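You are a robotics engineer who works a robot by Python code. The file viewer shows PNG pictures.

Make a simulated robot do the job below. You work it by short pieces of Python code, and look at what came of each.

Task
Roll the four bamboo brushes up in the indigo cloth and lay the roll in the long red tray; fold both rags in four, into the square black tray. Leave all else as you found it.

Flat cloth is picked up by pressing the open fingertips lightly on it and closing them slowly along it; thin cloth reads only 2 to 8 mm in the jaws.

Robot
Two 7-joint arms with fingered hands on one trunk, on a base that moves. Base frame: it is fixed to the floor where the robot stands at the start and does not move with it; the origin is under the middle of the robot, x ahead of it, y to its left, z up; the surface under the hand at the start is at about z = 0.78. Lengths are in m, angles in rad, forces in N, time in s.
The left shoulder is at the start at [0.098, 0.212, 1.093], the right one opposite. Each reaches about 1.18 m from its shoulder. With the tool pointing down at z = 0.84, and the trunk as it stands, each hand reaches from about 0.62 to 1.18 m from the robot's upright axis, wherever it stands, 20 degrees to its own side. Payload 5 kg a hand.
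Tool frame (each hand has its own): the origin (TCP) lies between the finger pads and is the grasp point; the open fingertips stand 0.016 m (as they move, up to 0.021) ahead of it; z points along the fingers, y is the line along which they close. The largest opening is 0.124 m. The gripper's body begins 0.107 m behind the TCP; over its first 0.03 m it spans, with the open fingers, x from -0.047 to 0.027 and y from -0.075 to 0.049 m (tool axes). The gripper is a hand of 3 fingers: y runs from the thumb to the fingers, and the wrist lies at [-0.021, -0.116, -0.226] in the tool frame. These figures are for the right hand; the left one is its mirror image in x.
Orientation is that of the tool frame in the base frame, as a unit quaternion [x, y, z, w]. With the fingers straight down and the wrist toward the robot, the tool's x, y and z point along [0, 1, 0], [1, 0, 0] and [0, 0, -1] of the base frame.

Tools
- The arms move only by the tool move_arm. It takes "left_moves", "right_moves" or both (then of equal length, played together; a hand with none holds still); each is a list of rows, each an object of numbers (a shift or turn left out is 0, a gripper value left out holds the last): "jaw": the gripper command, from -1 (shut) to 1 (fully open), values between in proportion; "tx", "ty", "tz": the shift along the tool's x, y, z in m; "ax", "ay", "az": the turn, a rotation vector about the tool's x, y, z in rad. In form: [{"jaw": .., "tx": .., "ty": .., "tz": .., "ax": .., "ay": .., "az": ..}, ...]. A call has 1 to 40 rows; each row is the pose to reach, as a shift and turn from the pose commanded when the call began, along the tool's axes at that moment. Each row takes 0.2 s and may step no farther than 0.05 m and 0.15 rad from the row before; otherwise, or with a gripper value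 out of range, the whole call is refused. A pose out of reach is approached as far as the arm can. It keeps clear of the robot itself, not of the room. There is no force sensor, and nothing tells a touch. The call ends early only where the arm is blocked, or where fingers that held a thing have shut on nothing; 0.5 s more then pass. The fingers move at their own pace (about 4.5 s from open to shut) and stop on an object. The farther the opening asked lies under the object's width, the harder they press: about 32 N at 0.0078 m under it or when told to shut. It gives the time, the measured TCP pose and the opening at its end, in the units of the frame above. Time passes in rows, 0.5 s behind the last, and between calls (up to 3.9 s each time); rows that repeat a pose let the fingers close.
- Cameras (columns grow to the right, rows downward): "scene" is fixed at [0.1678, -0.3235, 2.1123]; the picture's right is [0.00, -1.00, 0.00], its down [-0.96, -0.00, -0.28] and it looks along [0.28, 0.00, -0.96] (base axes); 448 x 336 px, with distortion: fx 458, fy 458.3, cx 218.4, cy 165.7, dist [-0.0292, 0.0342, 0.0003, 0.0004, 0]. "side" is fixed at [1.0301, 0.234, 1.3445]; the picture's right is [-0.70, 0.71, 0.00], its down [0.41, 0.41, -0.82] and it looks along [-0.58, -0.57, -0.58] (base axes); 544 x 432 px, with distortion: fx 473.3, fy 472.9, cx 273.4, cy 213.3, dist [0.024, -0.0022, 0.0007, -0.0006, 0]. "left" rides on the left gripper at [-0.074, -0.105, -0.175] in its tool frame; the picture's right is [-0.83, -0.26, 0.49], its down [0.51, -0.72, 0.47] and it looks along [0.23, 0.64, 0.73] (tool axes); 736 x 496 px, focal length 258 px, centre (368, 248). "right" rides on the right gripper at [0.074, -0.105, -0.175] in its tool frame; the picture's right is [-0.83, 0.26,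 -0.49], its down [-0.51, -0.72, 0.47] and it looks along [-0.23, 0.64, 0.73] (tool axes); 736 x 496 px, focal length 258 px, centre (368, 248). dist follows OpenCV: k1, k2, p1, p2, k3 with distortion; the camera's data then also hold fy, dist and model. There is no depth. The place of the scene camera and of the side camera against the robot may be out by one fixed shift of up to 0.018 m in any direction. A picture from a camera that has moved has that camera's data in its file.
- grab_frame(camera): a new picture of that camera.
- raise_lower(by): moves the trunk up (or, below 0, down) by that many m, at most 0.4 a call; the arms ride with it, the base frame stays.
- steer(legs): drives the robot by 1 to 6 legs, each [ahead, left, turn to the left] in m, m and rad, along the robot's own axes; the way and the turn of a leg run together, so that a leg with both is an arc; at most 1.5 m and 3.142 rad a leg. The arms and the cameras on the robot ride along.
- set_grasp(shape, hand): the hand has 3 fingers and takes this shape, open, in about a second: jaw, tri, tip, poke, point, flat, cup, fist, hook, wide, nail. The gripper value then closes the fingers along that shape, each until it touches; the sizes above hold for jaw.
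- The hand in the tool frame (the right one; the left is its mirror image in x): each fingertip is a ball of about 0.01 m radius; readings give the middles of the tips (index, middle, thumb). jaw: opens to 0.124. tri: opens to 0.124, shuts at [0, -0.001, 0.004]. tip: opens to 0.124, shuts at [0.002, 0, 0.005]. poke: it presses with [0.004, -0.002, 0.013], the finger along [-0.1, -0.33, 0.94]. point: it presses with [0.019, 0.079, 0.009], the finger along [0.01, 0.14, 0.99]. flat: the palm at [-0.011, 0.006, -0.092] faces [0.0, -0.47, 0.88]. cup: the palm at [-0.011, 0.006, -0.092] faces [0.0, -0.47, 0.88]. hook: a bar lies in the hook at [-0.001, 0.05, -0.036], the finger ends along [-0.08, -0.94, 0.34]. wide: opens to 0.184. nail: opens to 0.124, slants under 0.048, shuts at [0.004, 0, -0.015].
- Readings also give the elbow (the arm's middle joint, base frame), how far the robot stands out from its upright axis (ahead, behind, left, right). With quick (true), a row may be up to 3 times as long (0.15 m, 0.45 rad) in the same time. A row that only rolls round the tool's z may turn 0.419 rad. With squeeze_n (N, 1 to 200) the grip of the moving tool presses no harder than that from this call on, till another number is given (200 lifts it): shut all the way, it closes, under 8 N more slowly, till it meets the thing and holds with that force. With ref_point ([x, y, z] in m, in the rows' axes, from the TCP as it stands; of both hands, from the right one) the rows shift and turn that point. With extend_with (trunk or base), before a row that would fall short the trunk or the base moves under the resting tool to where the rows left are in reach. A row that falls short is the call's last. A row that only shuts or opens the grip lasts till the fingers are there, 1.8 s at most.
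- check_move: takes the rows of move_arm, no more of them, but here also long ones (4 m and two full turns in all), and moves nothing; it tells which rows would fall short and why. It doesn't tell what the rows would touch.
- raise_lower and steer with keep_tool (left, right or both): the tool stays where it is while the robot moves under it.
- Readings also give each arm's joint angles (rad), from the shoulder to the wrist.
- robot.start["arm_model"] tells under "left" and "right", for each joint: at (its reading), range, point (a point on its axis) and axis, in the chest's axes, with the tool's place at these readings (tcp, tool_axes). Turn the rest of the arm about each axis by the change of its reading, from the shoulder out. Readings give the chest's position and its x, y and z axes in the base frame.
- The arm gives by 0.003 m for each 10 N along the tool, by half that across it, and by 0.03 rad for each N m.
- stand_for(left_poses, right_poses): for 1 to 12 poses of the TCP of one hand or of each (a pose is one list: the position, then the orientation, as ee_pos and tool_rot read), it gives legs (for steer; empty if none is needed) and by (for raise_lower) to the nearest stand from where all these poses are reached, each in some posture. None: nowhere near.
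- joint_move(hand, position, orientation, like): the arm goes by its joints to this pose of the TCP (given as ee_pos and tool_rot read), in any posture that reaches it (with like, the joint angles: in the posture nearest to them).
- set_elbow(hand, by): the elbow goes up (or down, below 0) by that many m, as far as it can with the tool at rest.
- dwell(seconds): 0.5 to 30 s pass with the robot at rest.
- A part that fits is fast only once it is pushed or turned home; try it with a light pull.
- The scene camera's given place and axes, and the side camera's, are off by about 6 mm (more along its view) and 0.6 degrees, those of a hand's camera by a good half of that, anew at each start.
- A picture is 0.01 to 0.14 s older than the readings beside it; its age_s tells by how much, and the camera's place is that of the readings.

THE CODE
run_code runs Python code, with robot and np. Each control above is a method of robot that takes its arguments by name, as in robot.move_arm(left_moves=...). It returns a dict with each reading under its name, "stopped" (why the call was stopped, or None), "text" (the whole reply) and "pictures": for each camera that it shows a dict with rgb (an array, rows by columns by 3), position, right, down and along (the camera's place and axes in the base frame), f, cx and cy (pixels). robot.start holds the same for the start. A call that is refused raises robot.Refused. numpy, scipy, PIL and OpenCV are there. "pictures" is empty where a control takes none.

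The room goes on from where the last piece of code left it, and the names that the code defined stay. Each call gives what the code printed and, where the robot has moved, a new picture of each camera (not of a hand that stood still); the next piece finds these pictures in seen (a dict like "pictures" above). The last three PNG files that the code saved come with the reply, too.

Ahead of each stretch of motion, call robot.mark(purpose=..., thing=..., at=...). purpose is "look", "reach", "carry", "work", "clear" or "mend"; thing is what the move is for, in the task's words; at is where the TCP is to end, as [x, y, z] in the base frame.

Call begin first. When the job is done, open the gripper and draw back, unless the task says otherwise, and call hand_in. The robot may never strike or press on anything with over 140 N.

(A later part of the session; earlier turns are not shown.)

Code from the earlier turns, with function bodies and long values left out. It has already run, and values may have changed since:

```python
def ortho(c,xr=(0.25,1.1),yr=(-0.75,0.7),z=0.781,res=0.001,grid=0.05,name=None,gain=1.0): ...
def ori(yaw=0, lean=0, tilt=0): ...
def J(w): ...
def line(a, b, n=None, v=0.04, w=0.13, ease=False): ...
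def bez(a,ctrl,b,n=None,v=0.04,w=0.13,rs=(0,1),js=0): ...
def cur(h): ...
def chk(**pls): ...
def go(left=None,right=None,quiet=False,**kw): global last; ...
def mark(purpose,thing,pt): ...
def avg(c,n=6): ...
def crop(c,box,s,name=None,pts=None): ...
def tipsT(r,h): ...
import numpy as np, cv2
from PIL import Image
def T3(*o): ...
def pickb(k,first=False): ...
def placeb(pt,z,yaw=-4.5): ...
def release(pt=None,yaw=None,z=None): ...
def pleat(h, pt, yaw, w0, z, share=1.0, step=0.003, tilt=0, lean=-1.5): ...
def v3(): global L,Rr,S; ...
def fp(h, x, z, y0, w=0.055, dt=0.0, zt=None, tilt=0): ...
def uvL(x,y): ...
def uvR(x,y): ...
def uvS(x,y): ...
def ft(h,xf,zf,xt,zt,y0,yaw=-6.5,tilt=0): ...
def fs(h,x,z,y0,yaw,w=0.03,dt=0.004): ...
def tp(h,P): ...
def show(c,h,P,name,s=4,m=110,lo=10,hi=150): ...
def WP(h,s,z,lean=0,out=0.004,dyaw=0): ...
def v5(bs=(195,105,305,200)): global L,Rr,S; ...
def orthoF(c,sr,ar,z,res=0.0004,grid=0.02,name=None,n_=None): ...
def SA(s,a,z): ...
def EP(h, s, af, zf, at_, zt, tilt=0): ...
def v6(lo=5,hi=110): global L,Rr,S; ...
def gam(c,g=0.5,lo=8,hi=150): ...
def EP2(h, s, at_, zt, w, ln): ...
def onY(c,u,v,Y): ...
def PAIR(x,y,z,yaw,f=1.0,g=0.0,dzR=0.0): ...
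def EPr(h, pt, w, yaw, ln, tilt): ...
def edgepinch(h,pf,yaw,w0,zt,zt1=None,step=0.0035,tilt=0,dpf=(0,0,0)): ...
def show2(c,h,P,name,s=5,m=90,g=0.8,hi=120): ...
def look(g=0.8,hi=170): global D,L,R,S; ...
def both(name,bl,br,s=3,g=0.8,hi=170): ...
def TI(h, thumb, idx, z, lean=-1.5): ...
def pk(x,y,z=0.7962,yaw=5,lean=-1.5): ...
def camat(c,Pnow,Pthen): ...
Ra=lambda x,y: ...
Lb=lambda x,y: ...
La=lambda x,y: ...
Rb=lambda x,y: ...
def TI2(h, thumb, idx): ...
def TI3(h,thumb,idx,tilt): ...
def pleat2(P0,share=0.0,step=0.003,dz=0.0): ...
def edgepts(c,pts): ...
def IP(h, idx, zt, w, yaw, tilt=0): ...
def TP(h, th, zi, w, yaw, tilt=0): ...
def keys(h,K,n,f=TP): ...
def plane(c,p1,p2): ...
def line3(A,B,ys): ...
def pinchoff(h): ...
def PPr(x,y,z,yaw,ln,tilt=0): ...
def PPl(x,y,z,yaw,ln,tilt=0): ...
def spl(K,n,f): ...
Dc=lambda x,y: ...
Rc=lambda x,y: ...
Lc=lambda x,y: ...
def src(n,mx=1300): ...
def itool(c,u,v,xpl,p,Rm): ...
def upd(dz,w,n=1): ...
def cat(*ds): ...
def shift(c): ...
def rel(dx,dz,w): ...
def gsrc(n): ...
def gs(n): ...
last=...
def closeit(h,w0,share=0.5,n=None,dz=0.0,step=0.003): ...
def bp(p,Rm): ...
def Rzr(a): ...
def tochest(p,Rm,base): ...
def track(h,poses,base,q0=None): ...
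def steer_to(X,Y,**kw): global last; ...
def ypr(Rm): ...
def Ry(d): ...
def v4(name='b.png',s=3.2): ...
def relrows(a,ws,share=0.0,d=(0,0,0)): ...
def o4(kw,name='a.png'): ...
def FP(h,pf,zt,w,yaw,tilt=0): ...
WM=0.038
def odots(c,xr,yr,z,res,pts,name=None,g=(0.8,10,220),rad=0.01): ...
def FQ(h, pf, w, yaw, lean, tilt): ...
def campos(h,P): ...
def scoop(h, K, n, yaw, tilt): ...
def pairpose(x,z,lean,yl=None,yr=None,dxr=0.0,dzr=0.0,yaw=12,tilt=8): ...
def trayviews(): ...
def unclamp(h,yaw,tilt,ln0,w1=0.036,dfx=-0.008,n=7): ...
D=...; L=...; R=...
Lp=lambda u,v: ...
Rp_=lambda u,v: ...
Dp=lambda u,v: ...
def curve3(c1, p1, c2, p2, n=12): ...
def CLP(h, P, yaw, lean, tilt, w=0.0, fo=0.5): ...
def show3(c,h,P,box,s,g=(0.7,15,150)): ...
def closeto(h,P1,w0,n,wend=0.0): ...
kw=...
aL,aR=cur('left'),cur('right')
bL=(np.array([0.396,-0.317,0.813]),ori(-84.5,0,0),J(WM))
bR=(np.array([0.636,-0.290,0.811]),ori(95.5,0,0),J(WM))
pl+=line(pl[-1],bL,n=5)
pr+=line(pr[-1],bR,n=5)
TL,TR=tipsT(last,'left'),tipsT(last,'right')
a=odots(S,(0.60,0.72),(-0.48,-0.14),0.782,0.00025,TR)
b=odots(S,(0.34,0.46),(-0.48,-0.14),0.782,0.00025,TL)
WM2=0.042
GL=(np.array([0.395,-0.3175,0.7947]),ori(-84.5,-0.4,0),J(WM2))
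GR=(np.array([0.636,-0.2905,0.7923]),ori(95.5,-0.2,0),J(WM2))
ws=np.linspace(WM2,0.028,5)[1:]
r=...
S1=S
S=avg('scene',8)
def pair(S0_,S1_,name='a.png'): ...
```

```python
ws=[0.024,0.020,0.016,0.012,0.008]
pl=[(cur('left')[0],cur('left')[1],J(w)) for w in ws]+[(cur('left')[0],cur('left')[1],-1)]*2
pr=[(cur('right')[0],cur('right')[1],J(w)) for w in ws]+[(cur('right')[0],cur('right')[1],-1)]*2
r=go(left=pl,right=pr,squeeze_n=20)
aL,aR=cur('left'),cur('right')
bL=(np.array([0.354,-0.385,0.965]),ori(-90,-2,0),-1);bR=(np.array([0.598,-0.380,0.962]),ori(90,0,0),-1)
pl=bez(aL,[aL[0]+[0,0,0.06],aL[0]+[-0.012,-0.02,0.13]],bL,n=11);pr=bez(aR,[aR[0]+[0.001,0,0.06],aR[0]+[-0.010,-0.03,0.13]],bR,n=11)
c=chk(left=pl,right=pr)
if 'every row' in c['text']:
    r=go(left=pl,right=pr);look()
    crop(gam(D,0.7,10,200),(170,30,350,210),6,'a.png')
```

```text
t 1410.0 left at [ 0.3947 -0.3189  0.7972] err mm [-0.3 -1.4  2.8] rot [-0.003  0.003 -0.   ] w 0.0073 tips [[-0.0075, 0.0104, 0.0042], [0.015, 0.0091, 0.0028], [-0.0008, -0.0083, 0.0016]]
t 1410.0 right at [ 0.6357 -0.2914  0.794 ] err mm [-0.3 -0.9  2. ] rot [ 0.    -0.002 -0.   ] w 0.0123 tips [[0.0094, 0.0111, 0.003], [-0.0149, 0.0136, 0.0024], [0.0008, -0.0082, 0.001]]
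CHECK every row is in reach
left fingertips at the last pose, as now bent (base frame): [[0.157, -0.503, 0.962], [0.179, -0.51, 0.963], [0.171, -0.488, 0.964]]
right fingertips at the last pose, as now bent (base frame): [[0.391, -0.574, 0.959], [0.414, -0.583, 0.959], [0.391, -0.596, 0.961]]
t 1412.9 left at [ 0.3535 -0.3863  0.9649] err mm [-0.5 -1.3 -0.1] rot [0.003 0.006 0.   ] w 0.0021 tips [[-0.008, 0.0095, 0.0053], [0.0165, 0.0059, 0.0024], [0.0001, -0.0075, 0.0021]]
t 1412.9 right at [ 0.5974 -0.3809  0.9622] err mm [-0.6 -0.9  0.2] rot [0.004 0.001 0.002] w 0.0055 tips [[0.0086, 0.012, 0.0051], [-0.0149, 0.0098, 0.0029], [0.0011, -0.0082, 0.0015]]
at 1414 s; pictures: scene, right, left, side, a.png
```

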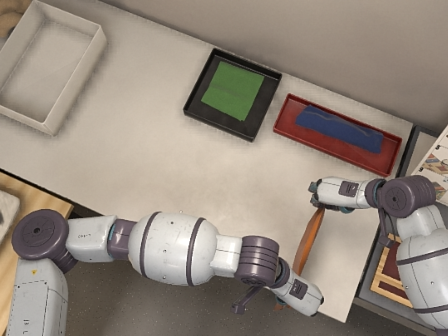

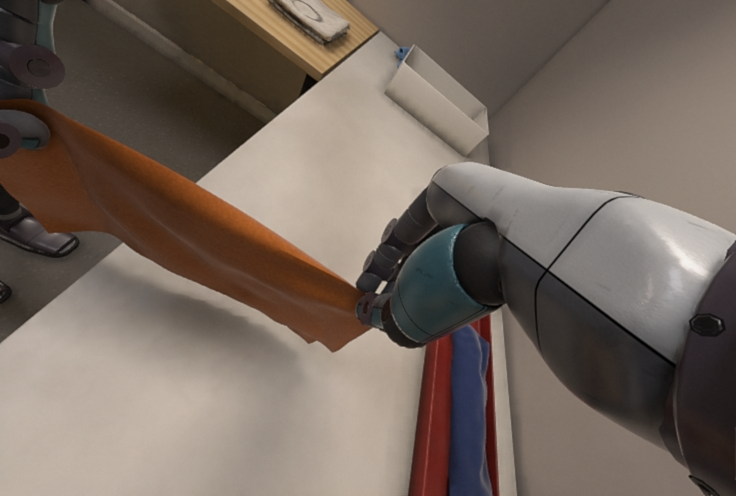

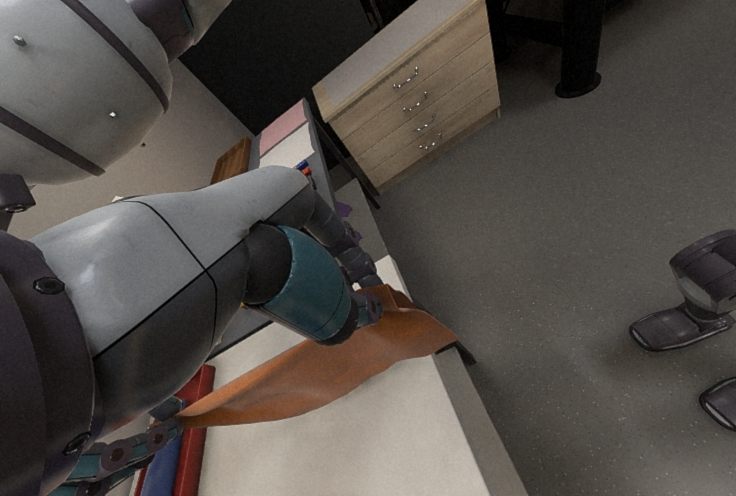

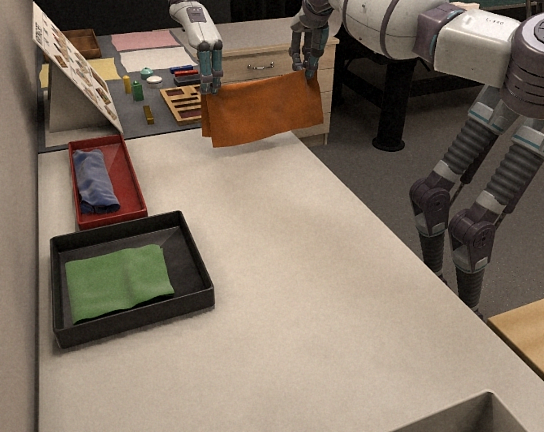

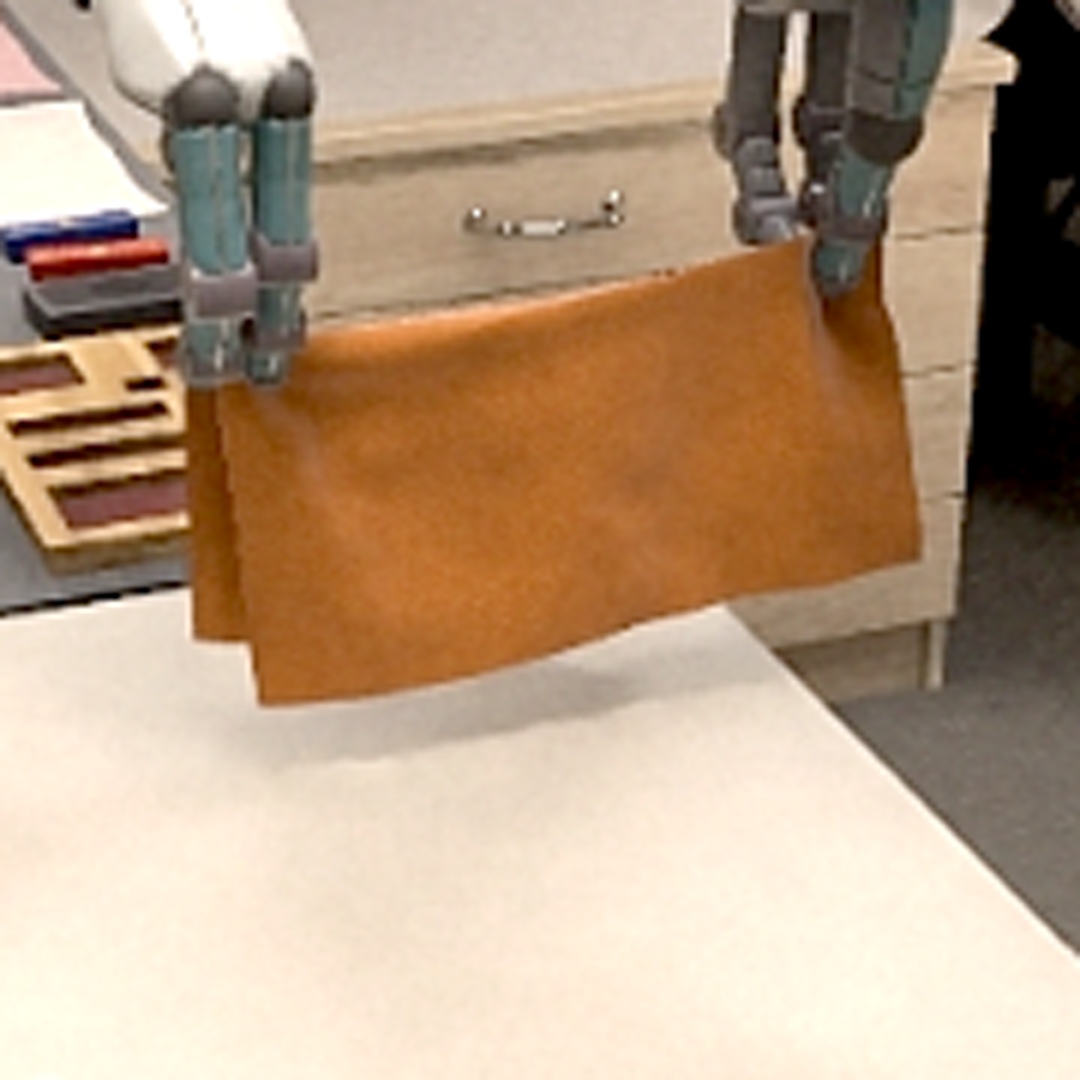

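```python
a=crop(gam(R,0.7,10,150),(270,290,390,370),7);b=crop(gam(L,0.7,10,130),(360,275,480,355),7)
c_=crop(gam(R,0.7,10,120),(0,170,120,250),7);d=crop(gam(S,0.7,10,200),(260,255,320,295+0),14)
Image.fromarray(np.vstack([np.hstack([a,b]),np.hstack([c_,d])])).save('a.png')
Dq=lambda u,v:(D,170+u/6-0.42+2,30+v/6-0.42)
print('far left-half',T3(Dq(260,706),(R,311,343)),'far right-half',T3(Dq(193,640),(R,333,351)))
print('near left-half',T3(Dq(922,555),(L,458,341)),'near right-half',T3((R,47,231),(L,412,303)),T3((R,47,231),(L,458,341)))
```

```text
far left-half (array([ 0.5993, -0.3834,  0.8115]), [0.0008, 0.0008]) far right-half (array([ 0.6213, -0.3907,  0.8414]), [0.0004, 0.0004])
near left-half (array([ 0.3124, -0.3646,  0.8377]), [0.0018, 0.0018]) near right-half (array([ 0.3435, -0.4136,  0.86  ]), [0.0067, 0.0067]) (array([ 0.3138, -0.3852,  0.7956]), [0.0082, 0.0082])
at 1414 s; pictures: a.png
```

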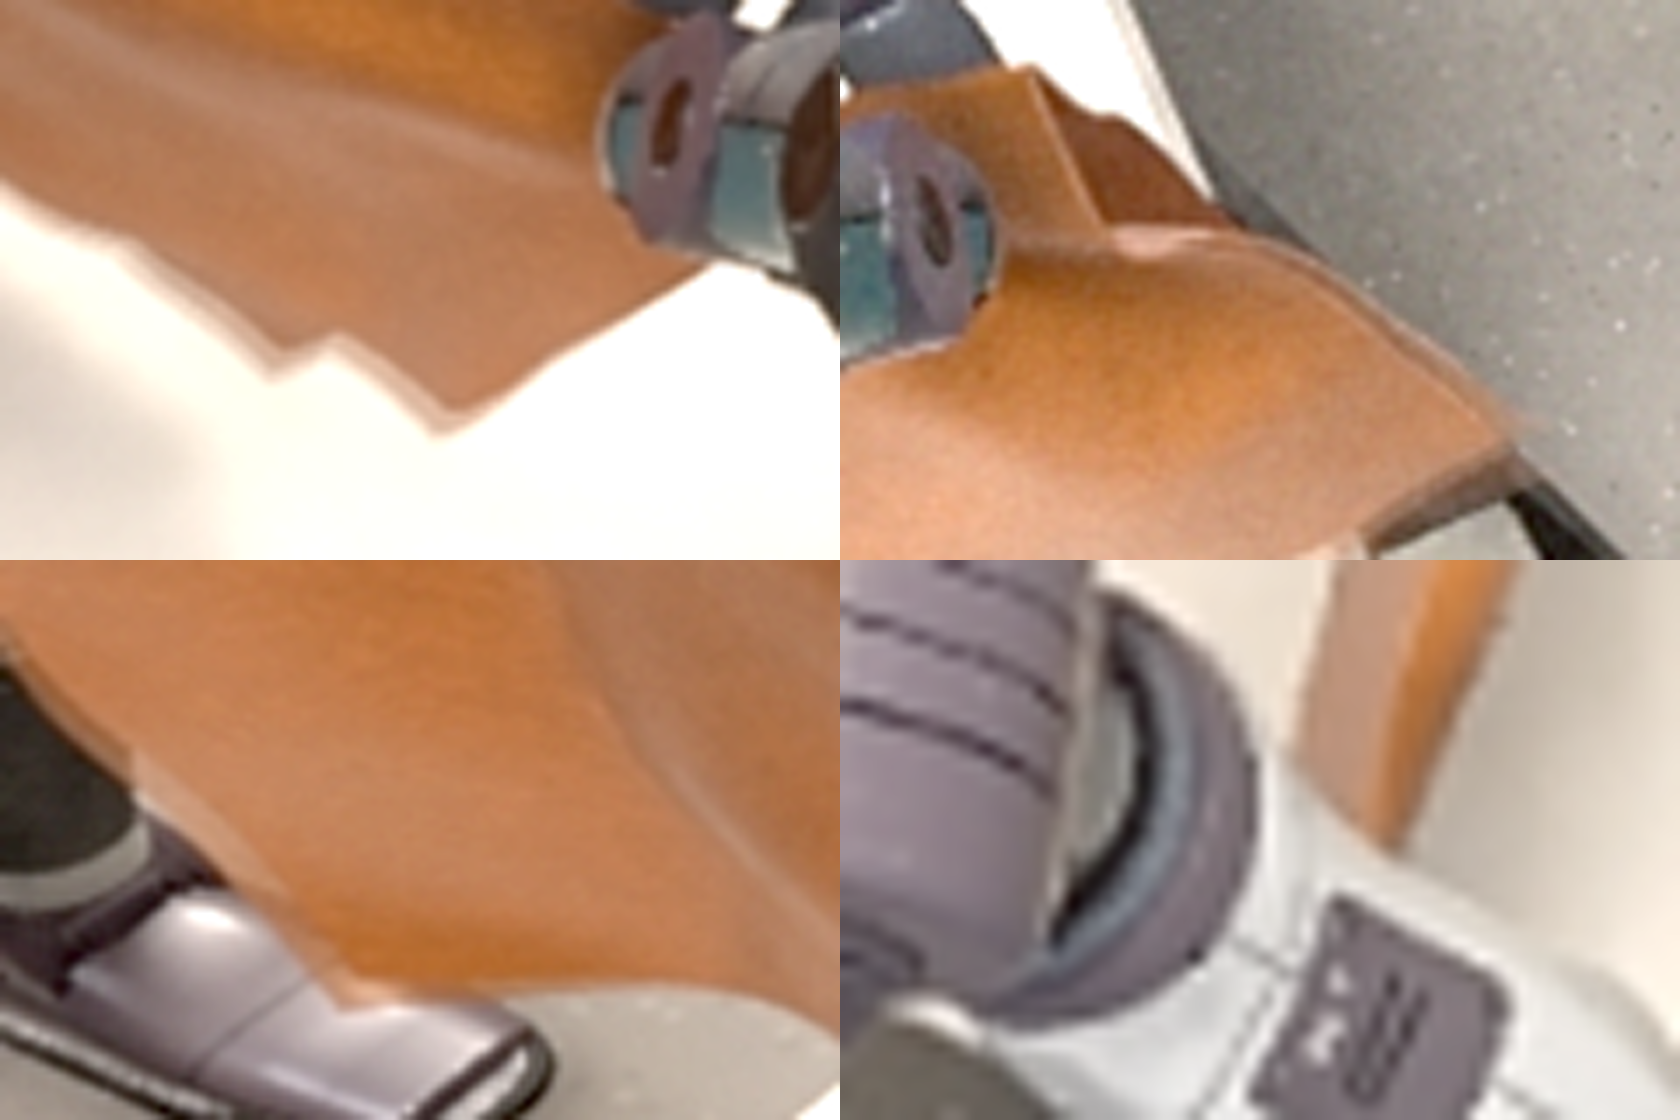

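```python
K=[(-0.384,0.952),(-0.376,0.934),(-0.360,0.917),(-0.338,0.901),(-0.314,0.884),(-0.290,0.866),(-0.268,0.847),(-0.250,0.830),(-0.236,0.817),(-0.227,0.810),(-0.223,0.807)]
pl=[];pr=[]
for i,(y,z) in enumerate(K):
    u=np.clip((i-1)/8,0,1);dx=-0.002*min(1,i/3);v=min(1,(i+1)/4)
    pl.append((np.array([0.354+dx,y,z+0.002]),ori(-90+5*v,-2-24*u,0),-1));pr.append((np.array([0.597+dx,y+0.005+0.021*v,z]),ori(90+5*v,26*u,0),-1))
c=chk(left=pl,right=pr)
if 'every row' in c['text']:
    mark('work','orange rag, first fold',pr[-1][0])
    r=go(left=pl,right=pr);look();kw=dict(xr=(0.29,0.67),yr=(-0.46,-0.10),z=0.784,res=0.0006,grid=0.02);o4(kw)
    crop(gam(L,0.7,10,140),(300,170,480,350),6,'b.png')
```

```text
CHECK every row is in reach
left fingertips at the last pose, as now bent (base frame): [[0.221, -0.355, 0.809], [0.245, -0.358, 0.81], [0.234, -0.341, 0.805]]
right fingertips at the last pose, as now bent (base frame): [[0.461, -0.409, 0.798], [0.482, -0.418, 0.8], [0.462, -0.427, 0.809]]
t 1417.1 left at [ 0.3517 -0.2245  0.8099] err mm [-0.3 -1.5  0.9] rot [ 0.004  0.001 -0.004] w 0.002 tips [[-0.008, 0.0095, 0.0053], [0.0149, 0.007, 0.0037], [0.0001, -0.0075, 0.0021]]
t 1417.1 right at [ 0.595  -0.1983  0.8077] err mm [ 0.  -1.3  0.7] rot [ 0.002 -0.001 -0.004] w 0.0051 tips [[0.0086, 0.012, 0.0051], [-0.0149, 0.0098, 0.0029], [0.0008, -0.0064, 0.0022]]
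at 1417 s; pictures: scene, right, left, side, a.png, b.png
```

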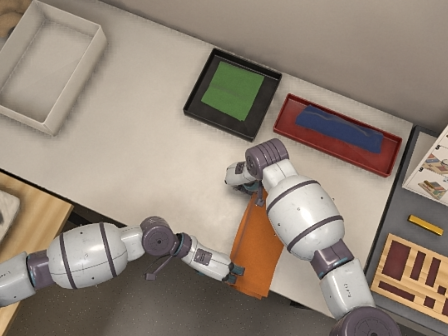

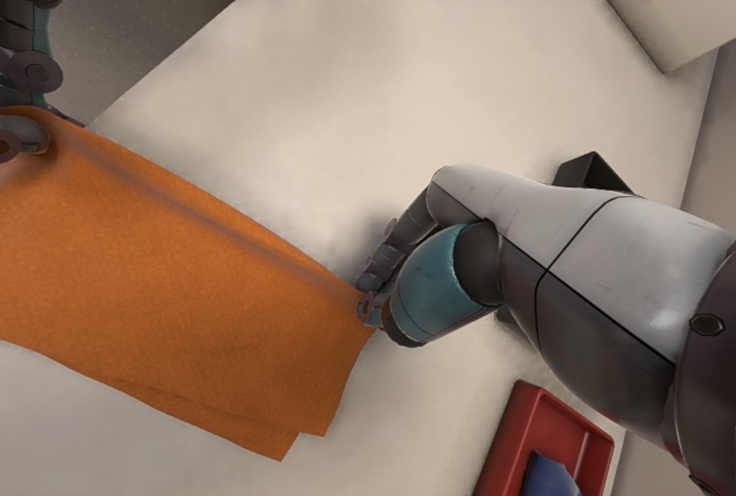

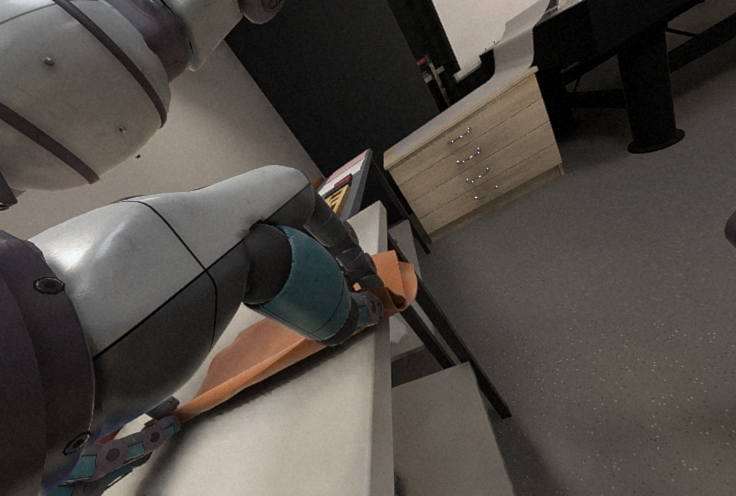

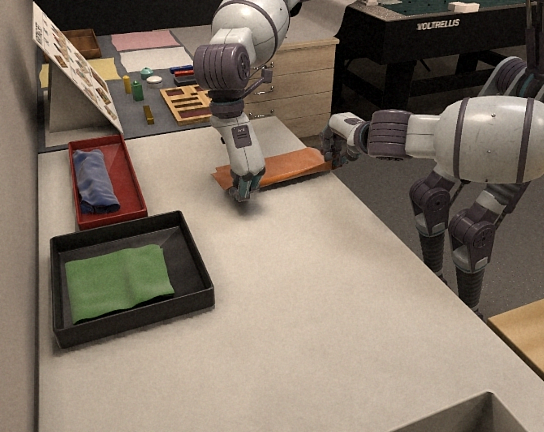

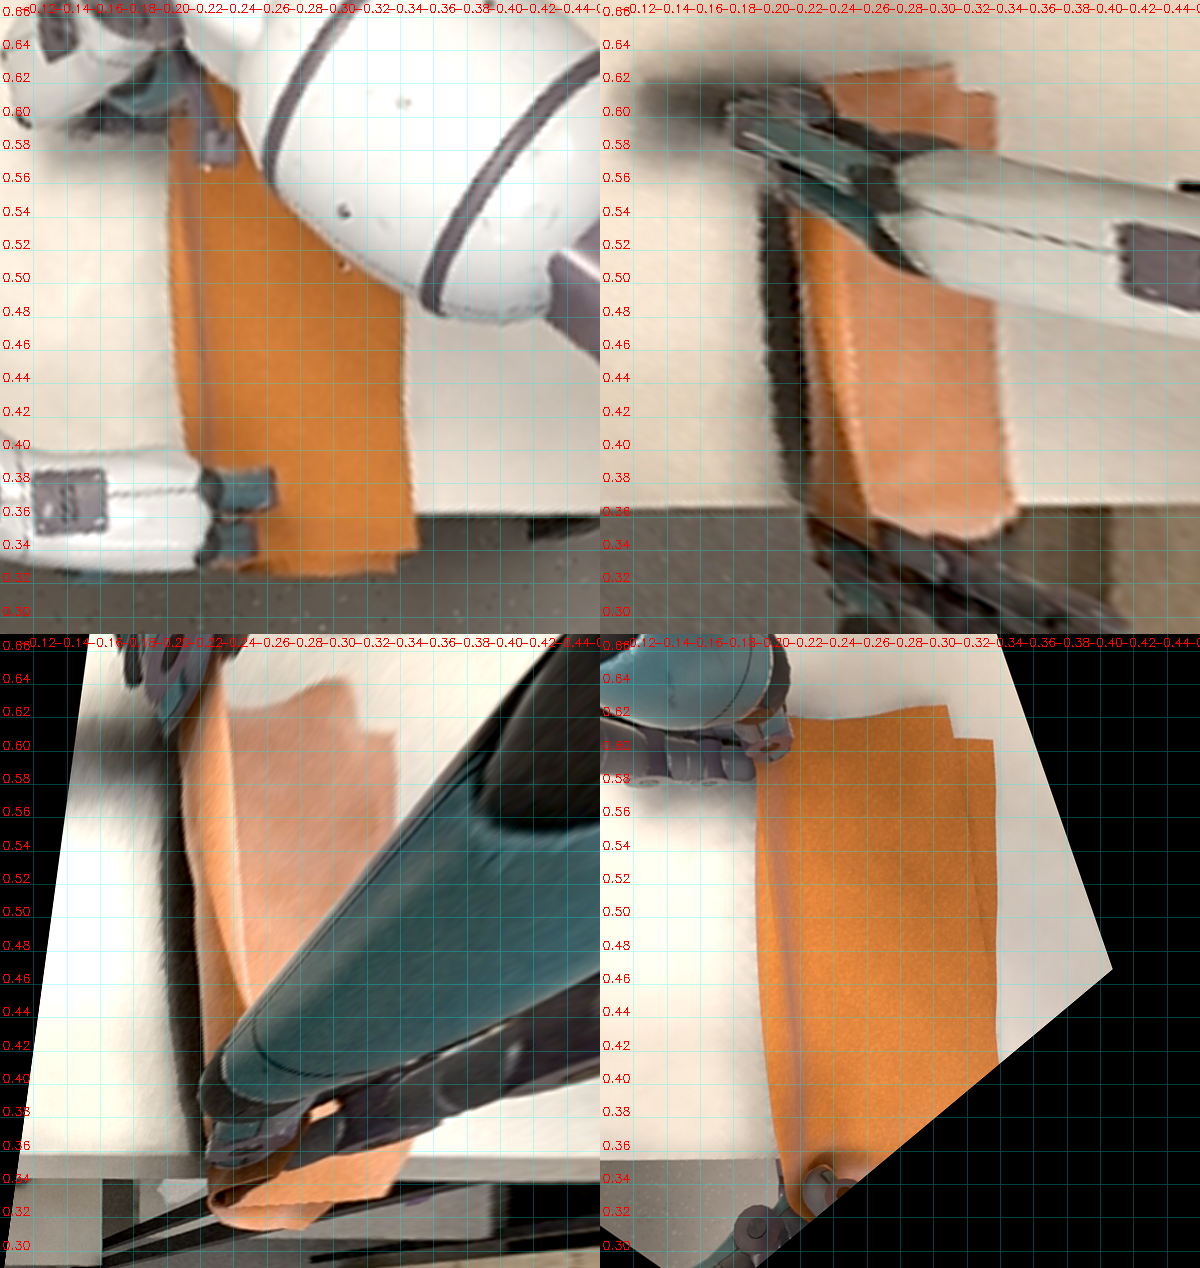

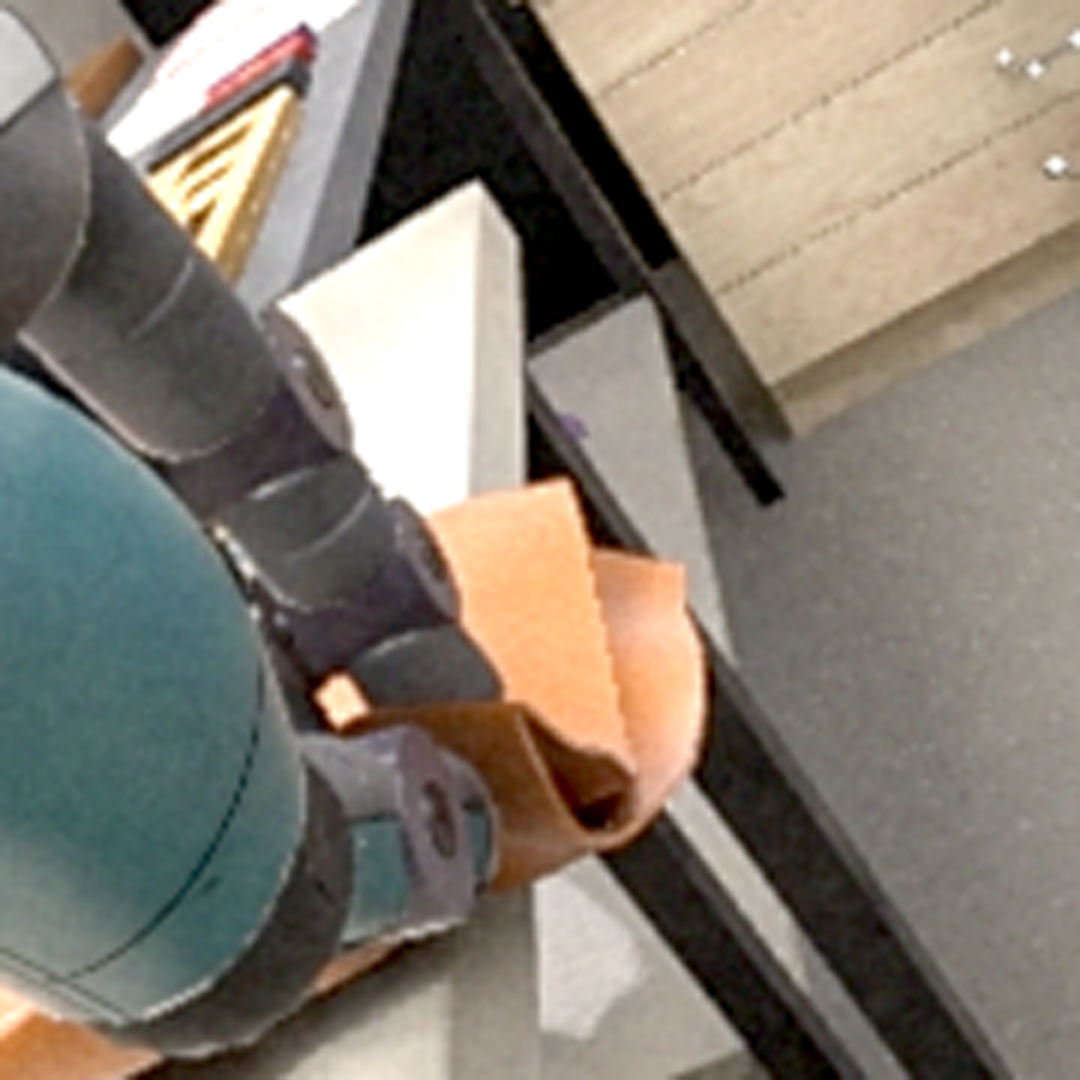

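```python
look()
o4(dict(xr=(0.28,0.70),yr=(-0.45,-0.05),z=0.783,res=0.0007,grid=0.02))
v4()
for h in('left','right'): print(h,cur(h)[0],ypr(cur(h)[1]),tipsT(last,h))
```

```text
left [ 0.352 -0.223  0.809] [-85. -26.  -0.] [[ 0.3446 -0.236   0.8093]
 [ 0.3672 -0.2312  0.8096]
 [ 0.3513 -0.2187  0.8047]]
right [ 0.595 -0.197  0.807] [95. 26. -0.] [[ 0.5857 -0.1904  0.7979]
 [ 0.6092 -0.1895  0.8008]
 [ 0.5948 -0.205   0.8085]]
at 1417 s; pictures: a.png, b.png
```

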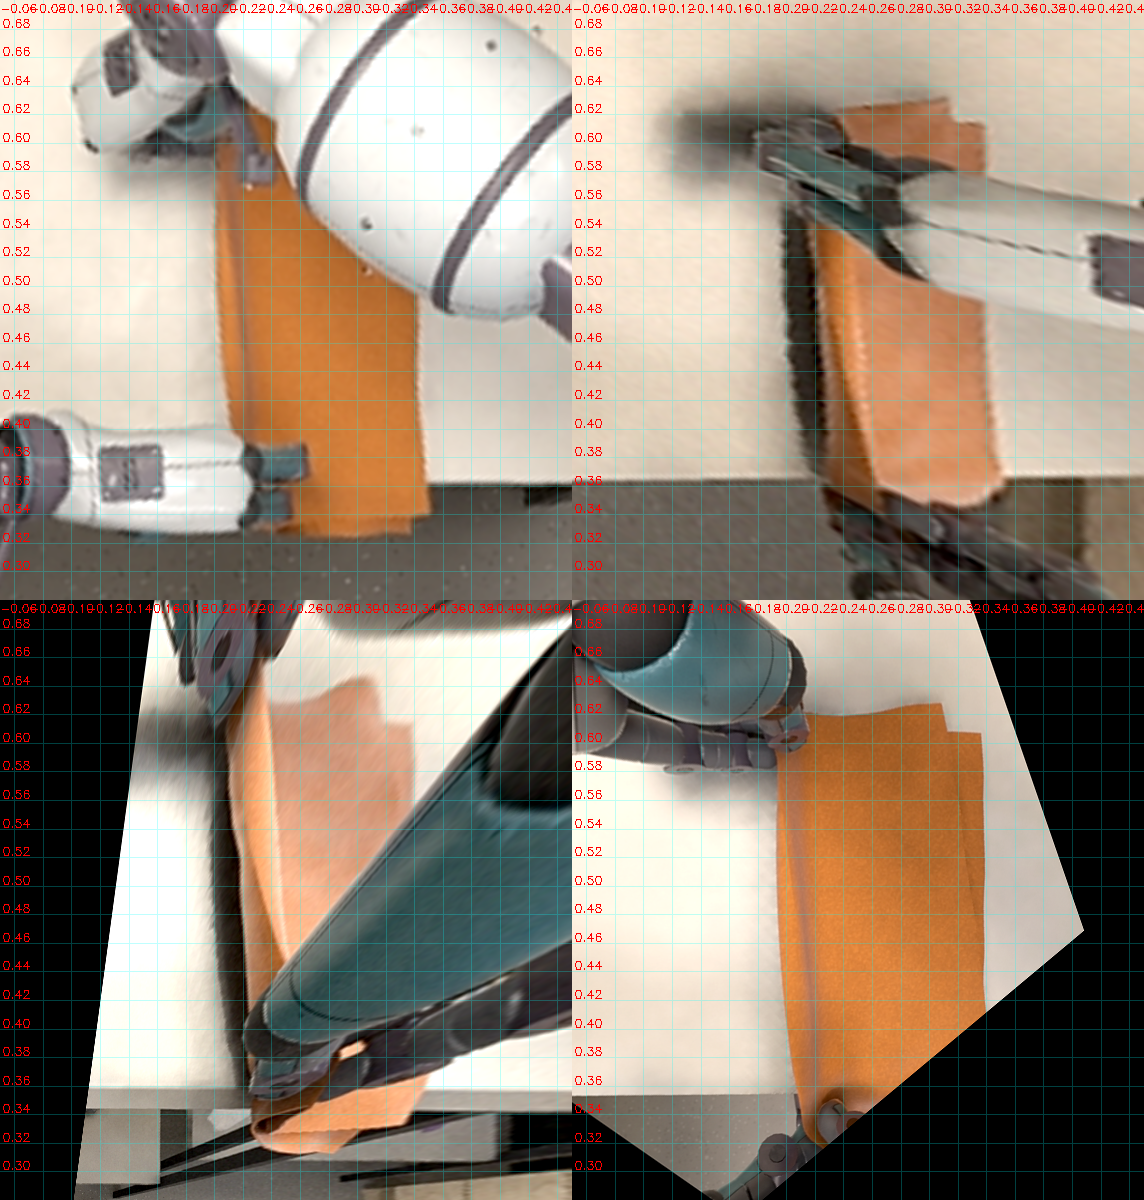

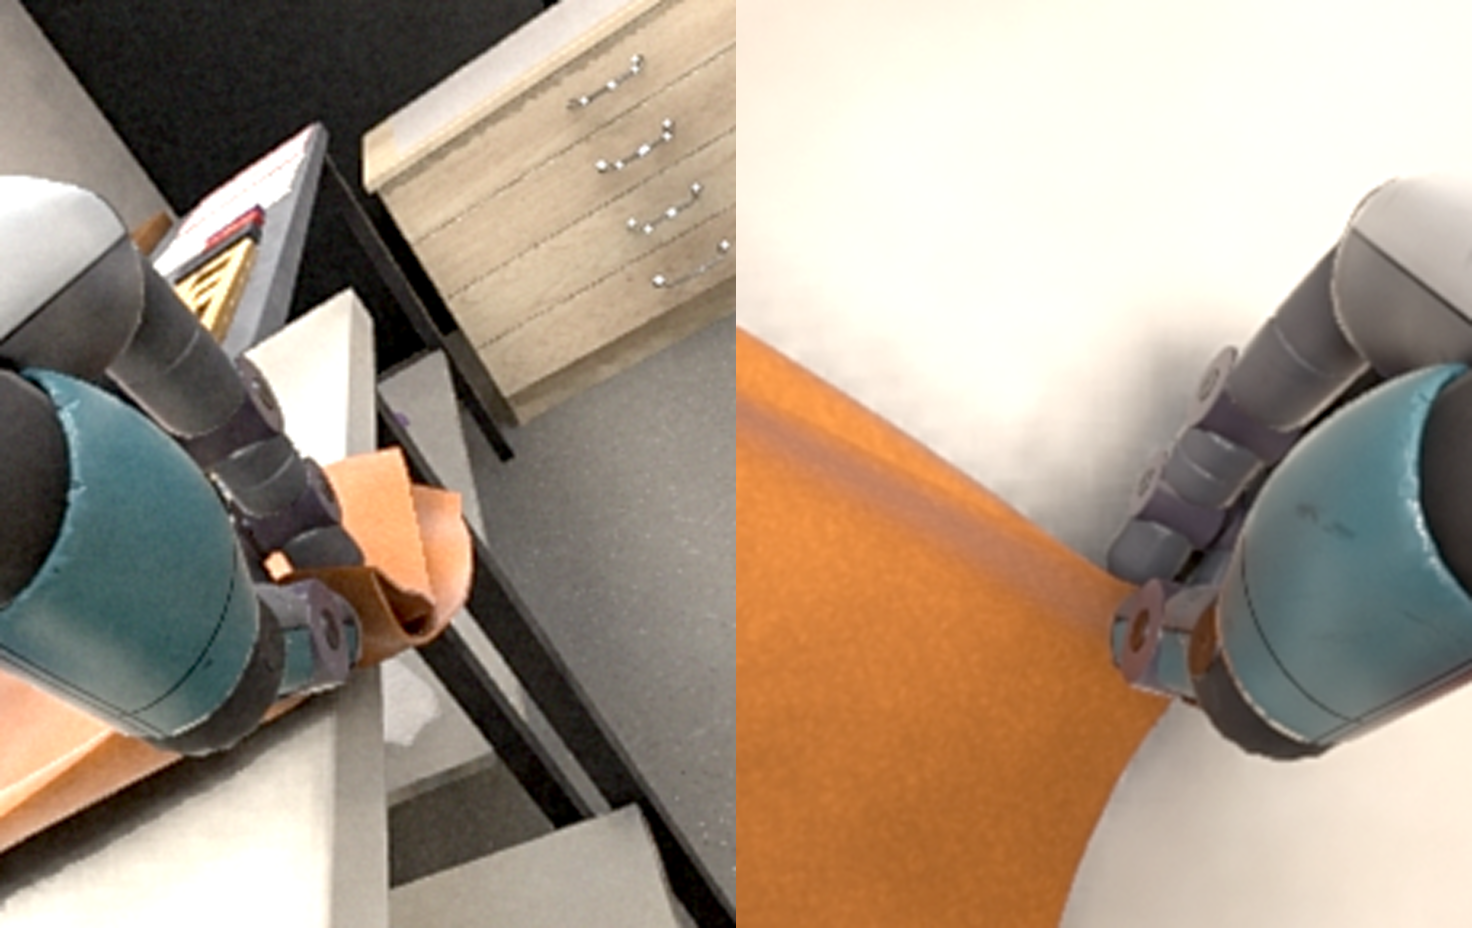

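```python
aR=cur('right')
ws=[0.013,0.018,0.023,0.028,0.033,0.037]
pr=[]
for i,w in enumerate(ws):
    u=(i+1)/len(ws)
    pr.append((aR[0]+[-0.087*w/2,w/2,0.002*u],ori(95,26-14*u,0),J(w)))
pr+=[(pr[-1][0]+[0,0.002,0.010],pr[-1][1],pr[-1][2]),(pr[-1][0]+[0,0.0,0.026],pr[-1][1],pr[-1][2])]
G=FQ('right',(0.590,-0.275,0.7965),0.037,95,16,0);print(tp('right',G))
pr+=bez(pr[-1],[pr[-1][0]+[0,-0.02,0.02],G[0]+[0,0,0.045]],G,n=9)
c=chk(right=pr)
if 'every row' in c['text']:
    mark('reach','orange rag, top layer',G[0])
    r=go(right=pr);print(tipsT(r,'right'));look()
    kw=dict(xr=(0.29,0.67),yr=(-0.46,-0.10),z=0.784,res=0.0006,grid=0.02);o4(kw)
    v4()
```

```text
[[ 0.5774 -0.2763  0.7966]
 [ 0.6026 -0.2737  0.7964]
 [ 0.5912 -0.3303  0.8136]]
CHECK every row is in reach
right fingertips at the last pose, as now bent (base frame): [[0.414, -0.501, 0.801], [0.435, -0.509, 0.804], [0.415, -0.519, 0.809]]
t 1421.2 right at [ 0.5885 -0.3025  0.8098] err mm [-0.1 -1.5  0.7] rot [-0.001 -0.003 -0.   ] w 0.0346 tips [[0.0089, 0.0284, 0.005], [-0.016, 0.0281, 0.0055], [-0.0002, -0.0296, 0.0047]]
[[ 0.5774 -0.2775  0.7971]
 [ 0.6023 -0.2758  0.7968]
 [ 0.5913 -0.3322  0.8135]]
at 1421 s; pictures: scene, right, side, a.png, b.png
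```

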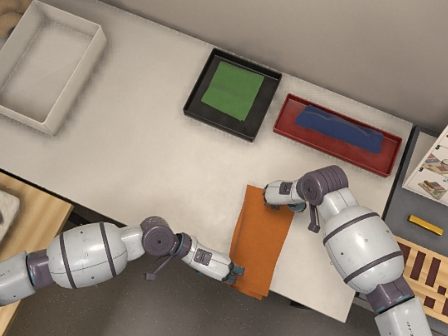

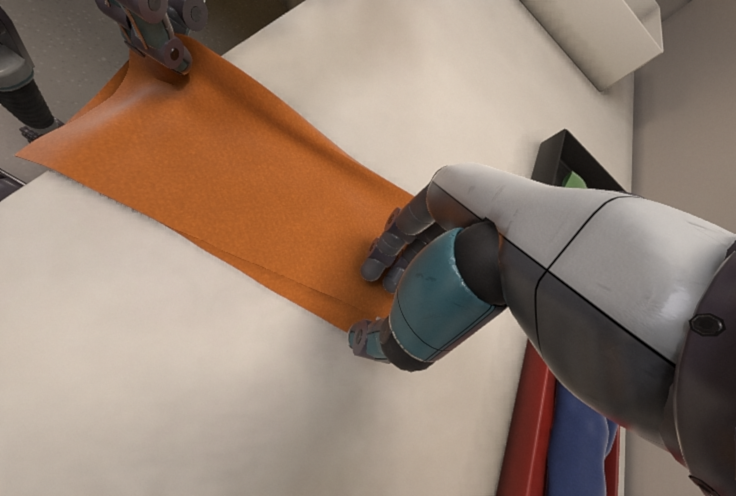

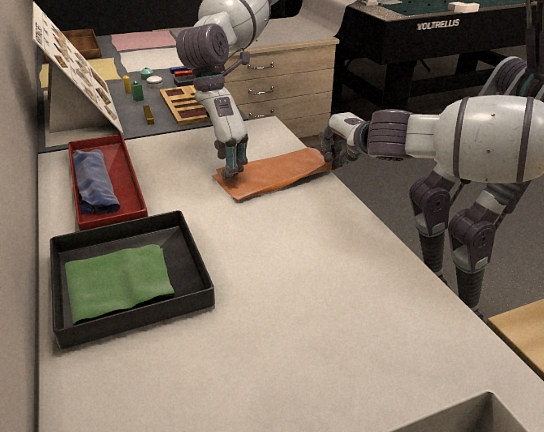

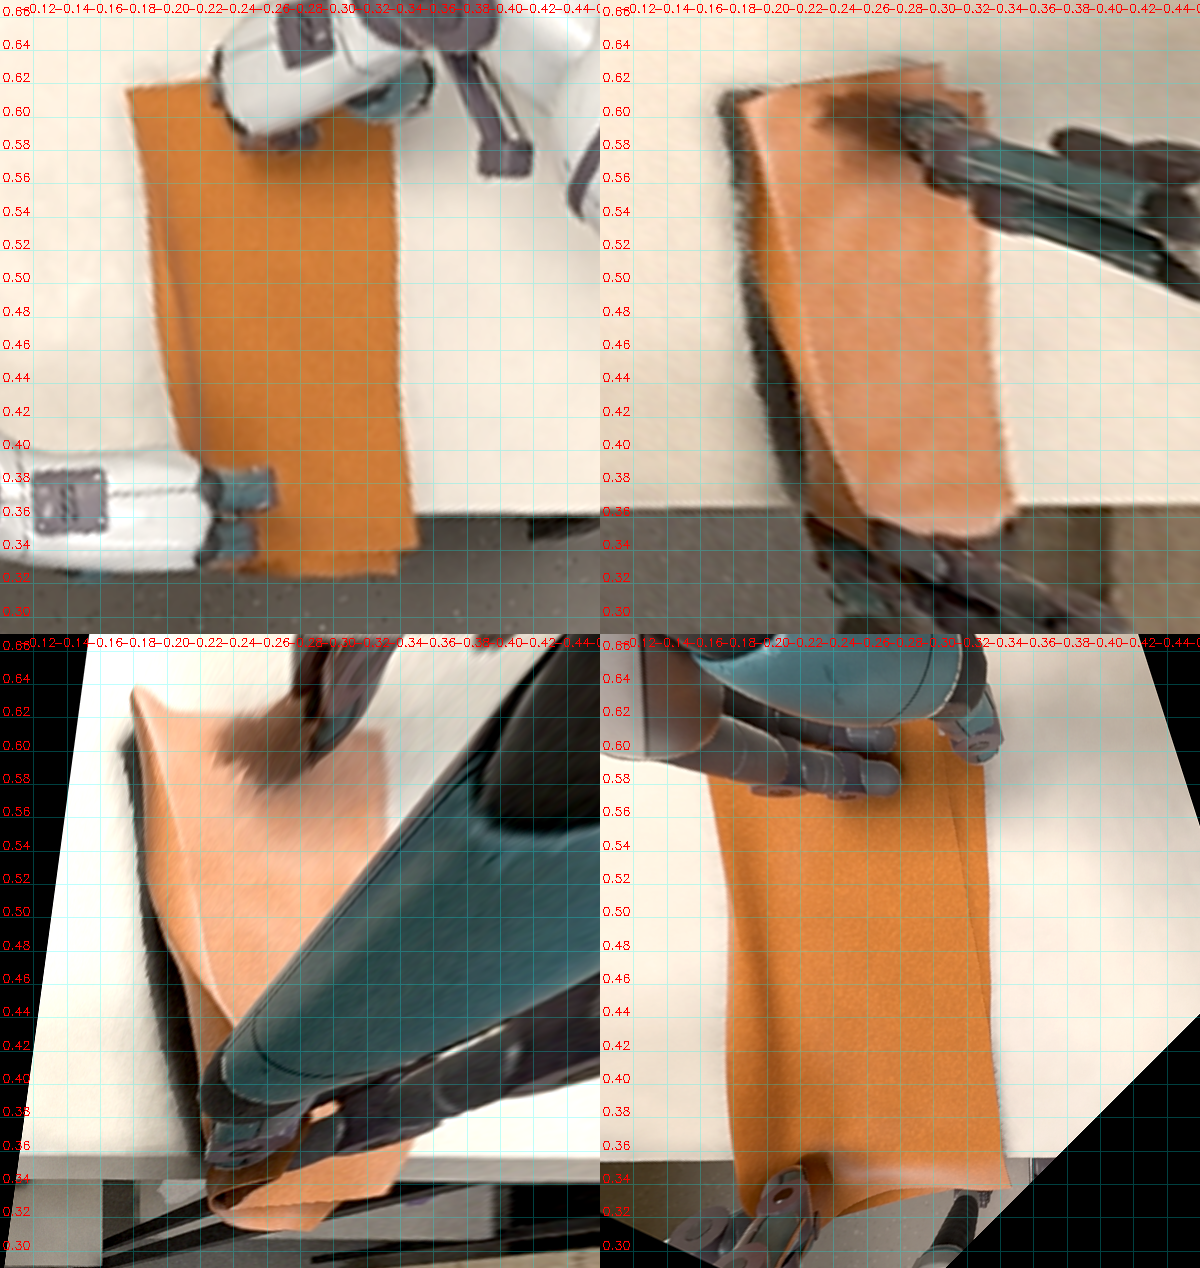

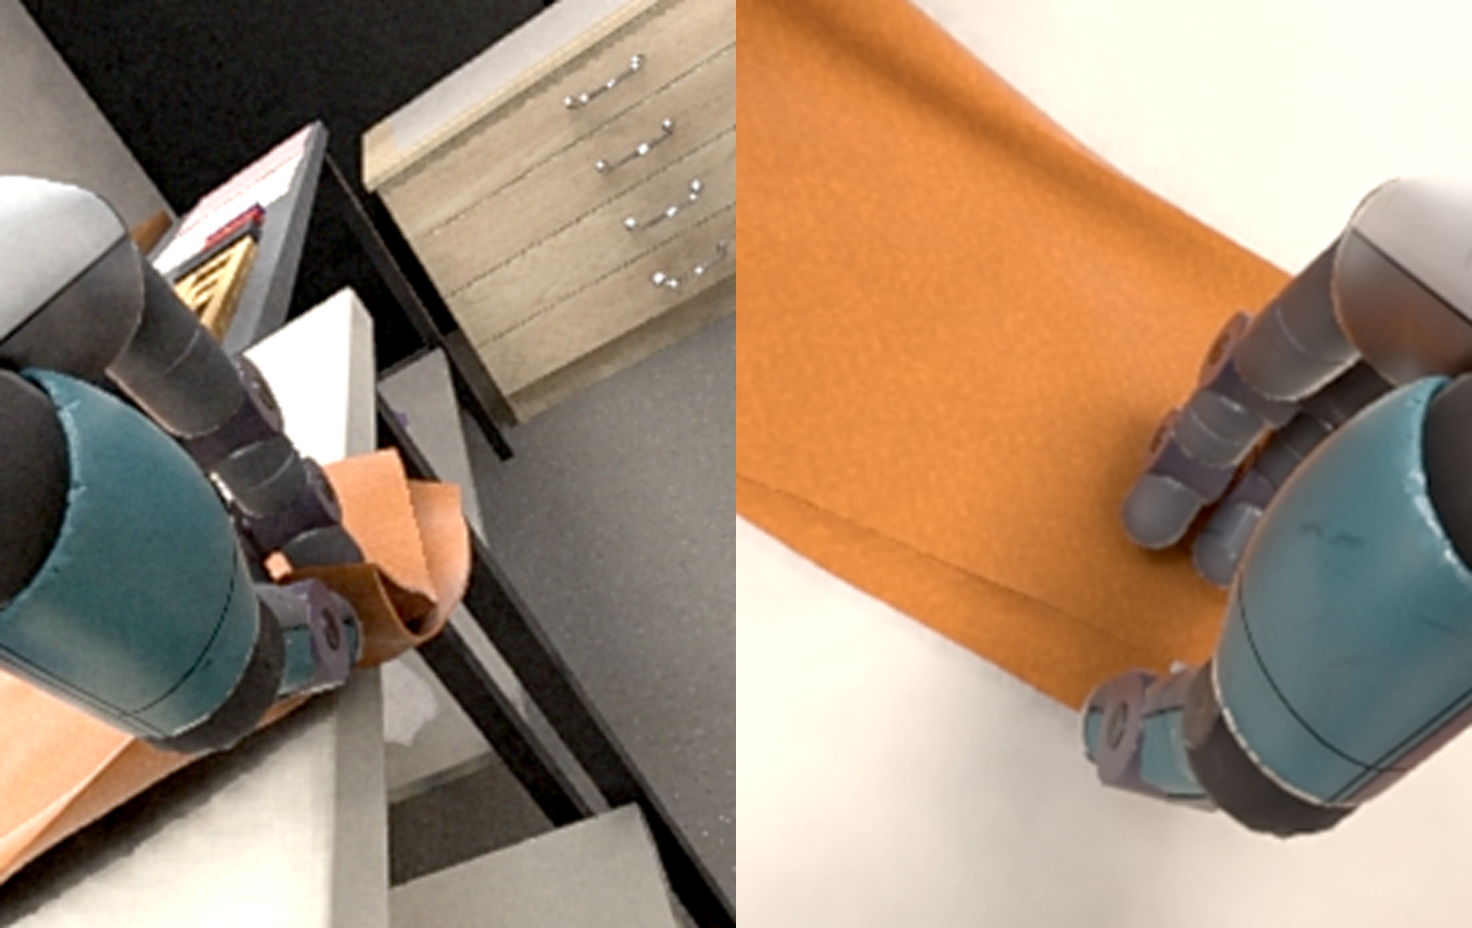

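```python
G1=FQ('right',(0.590,-0.274,0.7915),0.037,95,16,0)
G2=FQ('right',(0.586,-0.287,0.7915),0.037,92,16,0)
mark('work','orange rag, square the top layer',G2[0])
r=go(right=line(cur('right'),G1,n=2)+[G1]+line(G1,G2,n=5));print(tipsT(r,'right'));look()
o4(kw);v4()
```

```text
t 1423.2 right at [ 0.5831 -0.3138  0.8046] err mm [-0.2 -0.9  0.5] rot [ 0.002 -0.002  0.001] w 0.036 tips [[0.0089, 0.0284, 0.005], [-0.016, 0.0281, 0.0055], [-0.0009, -0.0304, 0.0029]]
[[ 0.5733 -0.2882  0.792 ]
 [ 0.5982 -0.2877  0.7916]
 [ 0.585  -0.3437  0.8101]]
at 1423 s; pictures: scene, right, side, a.png, b.png
```

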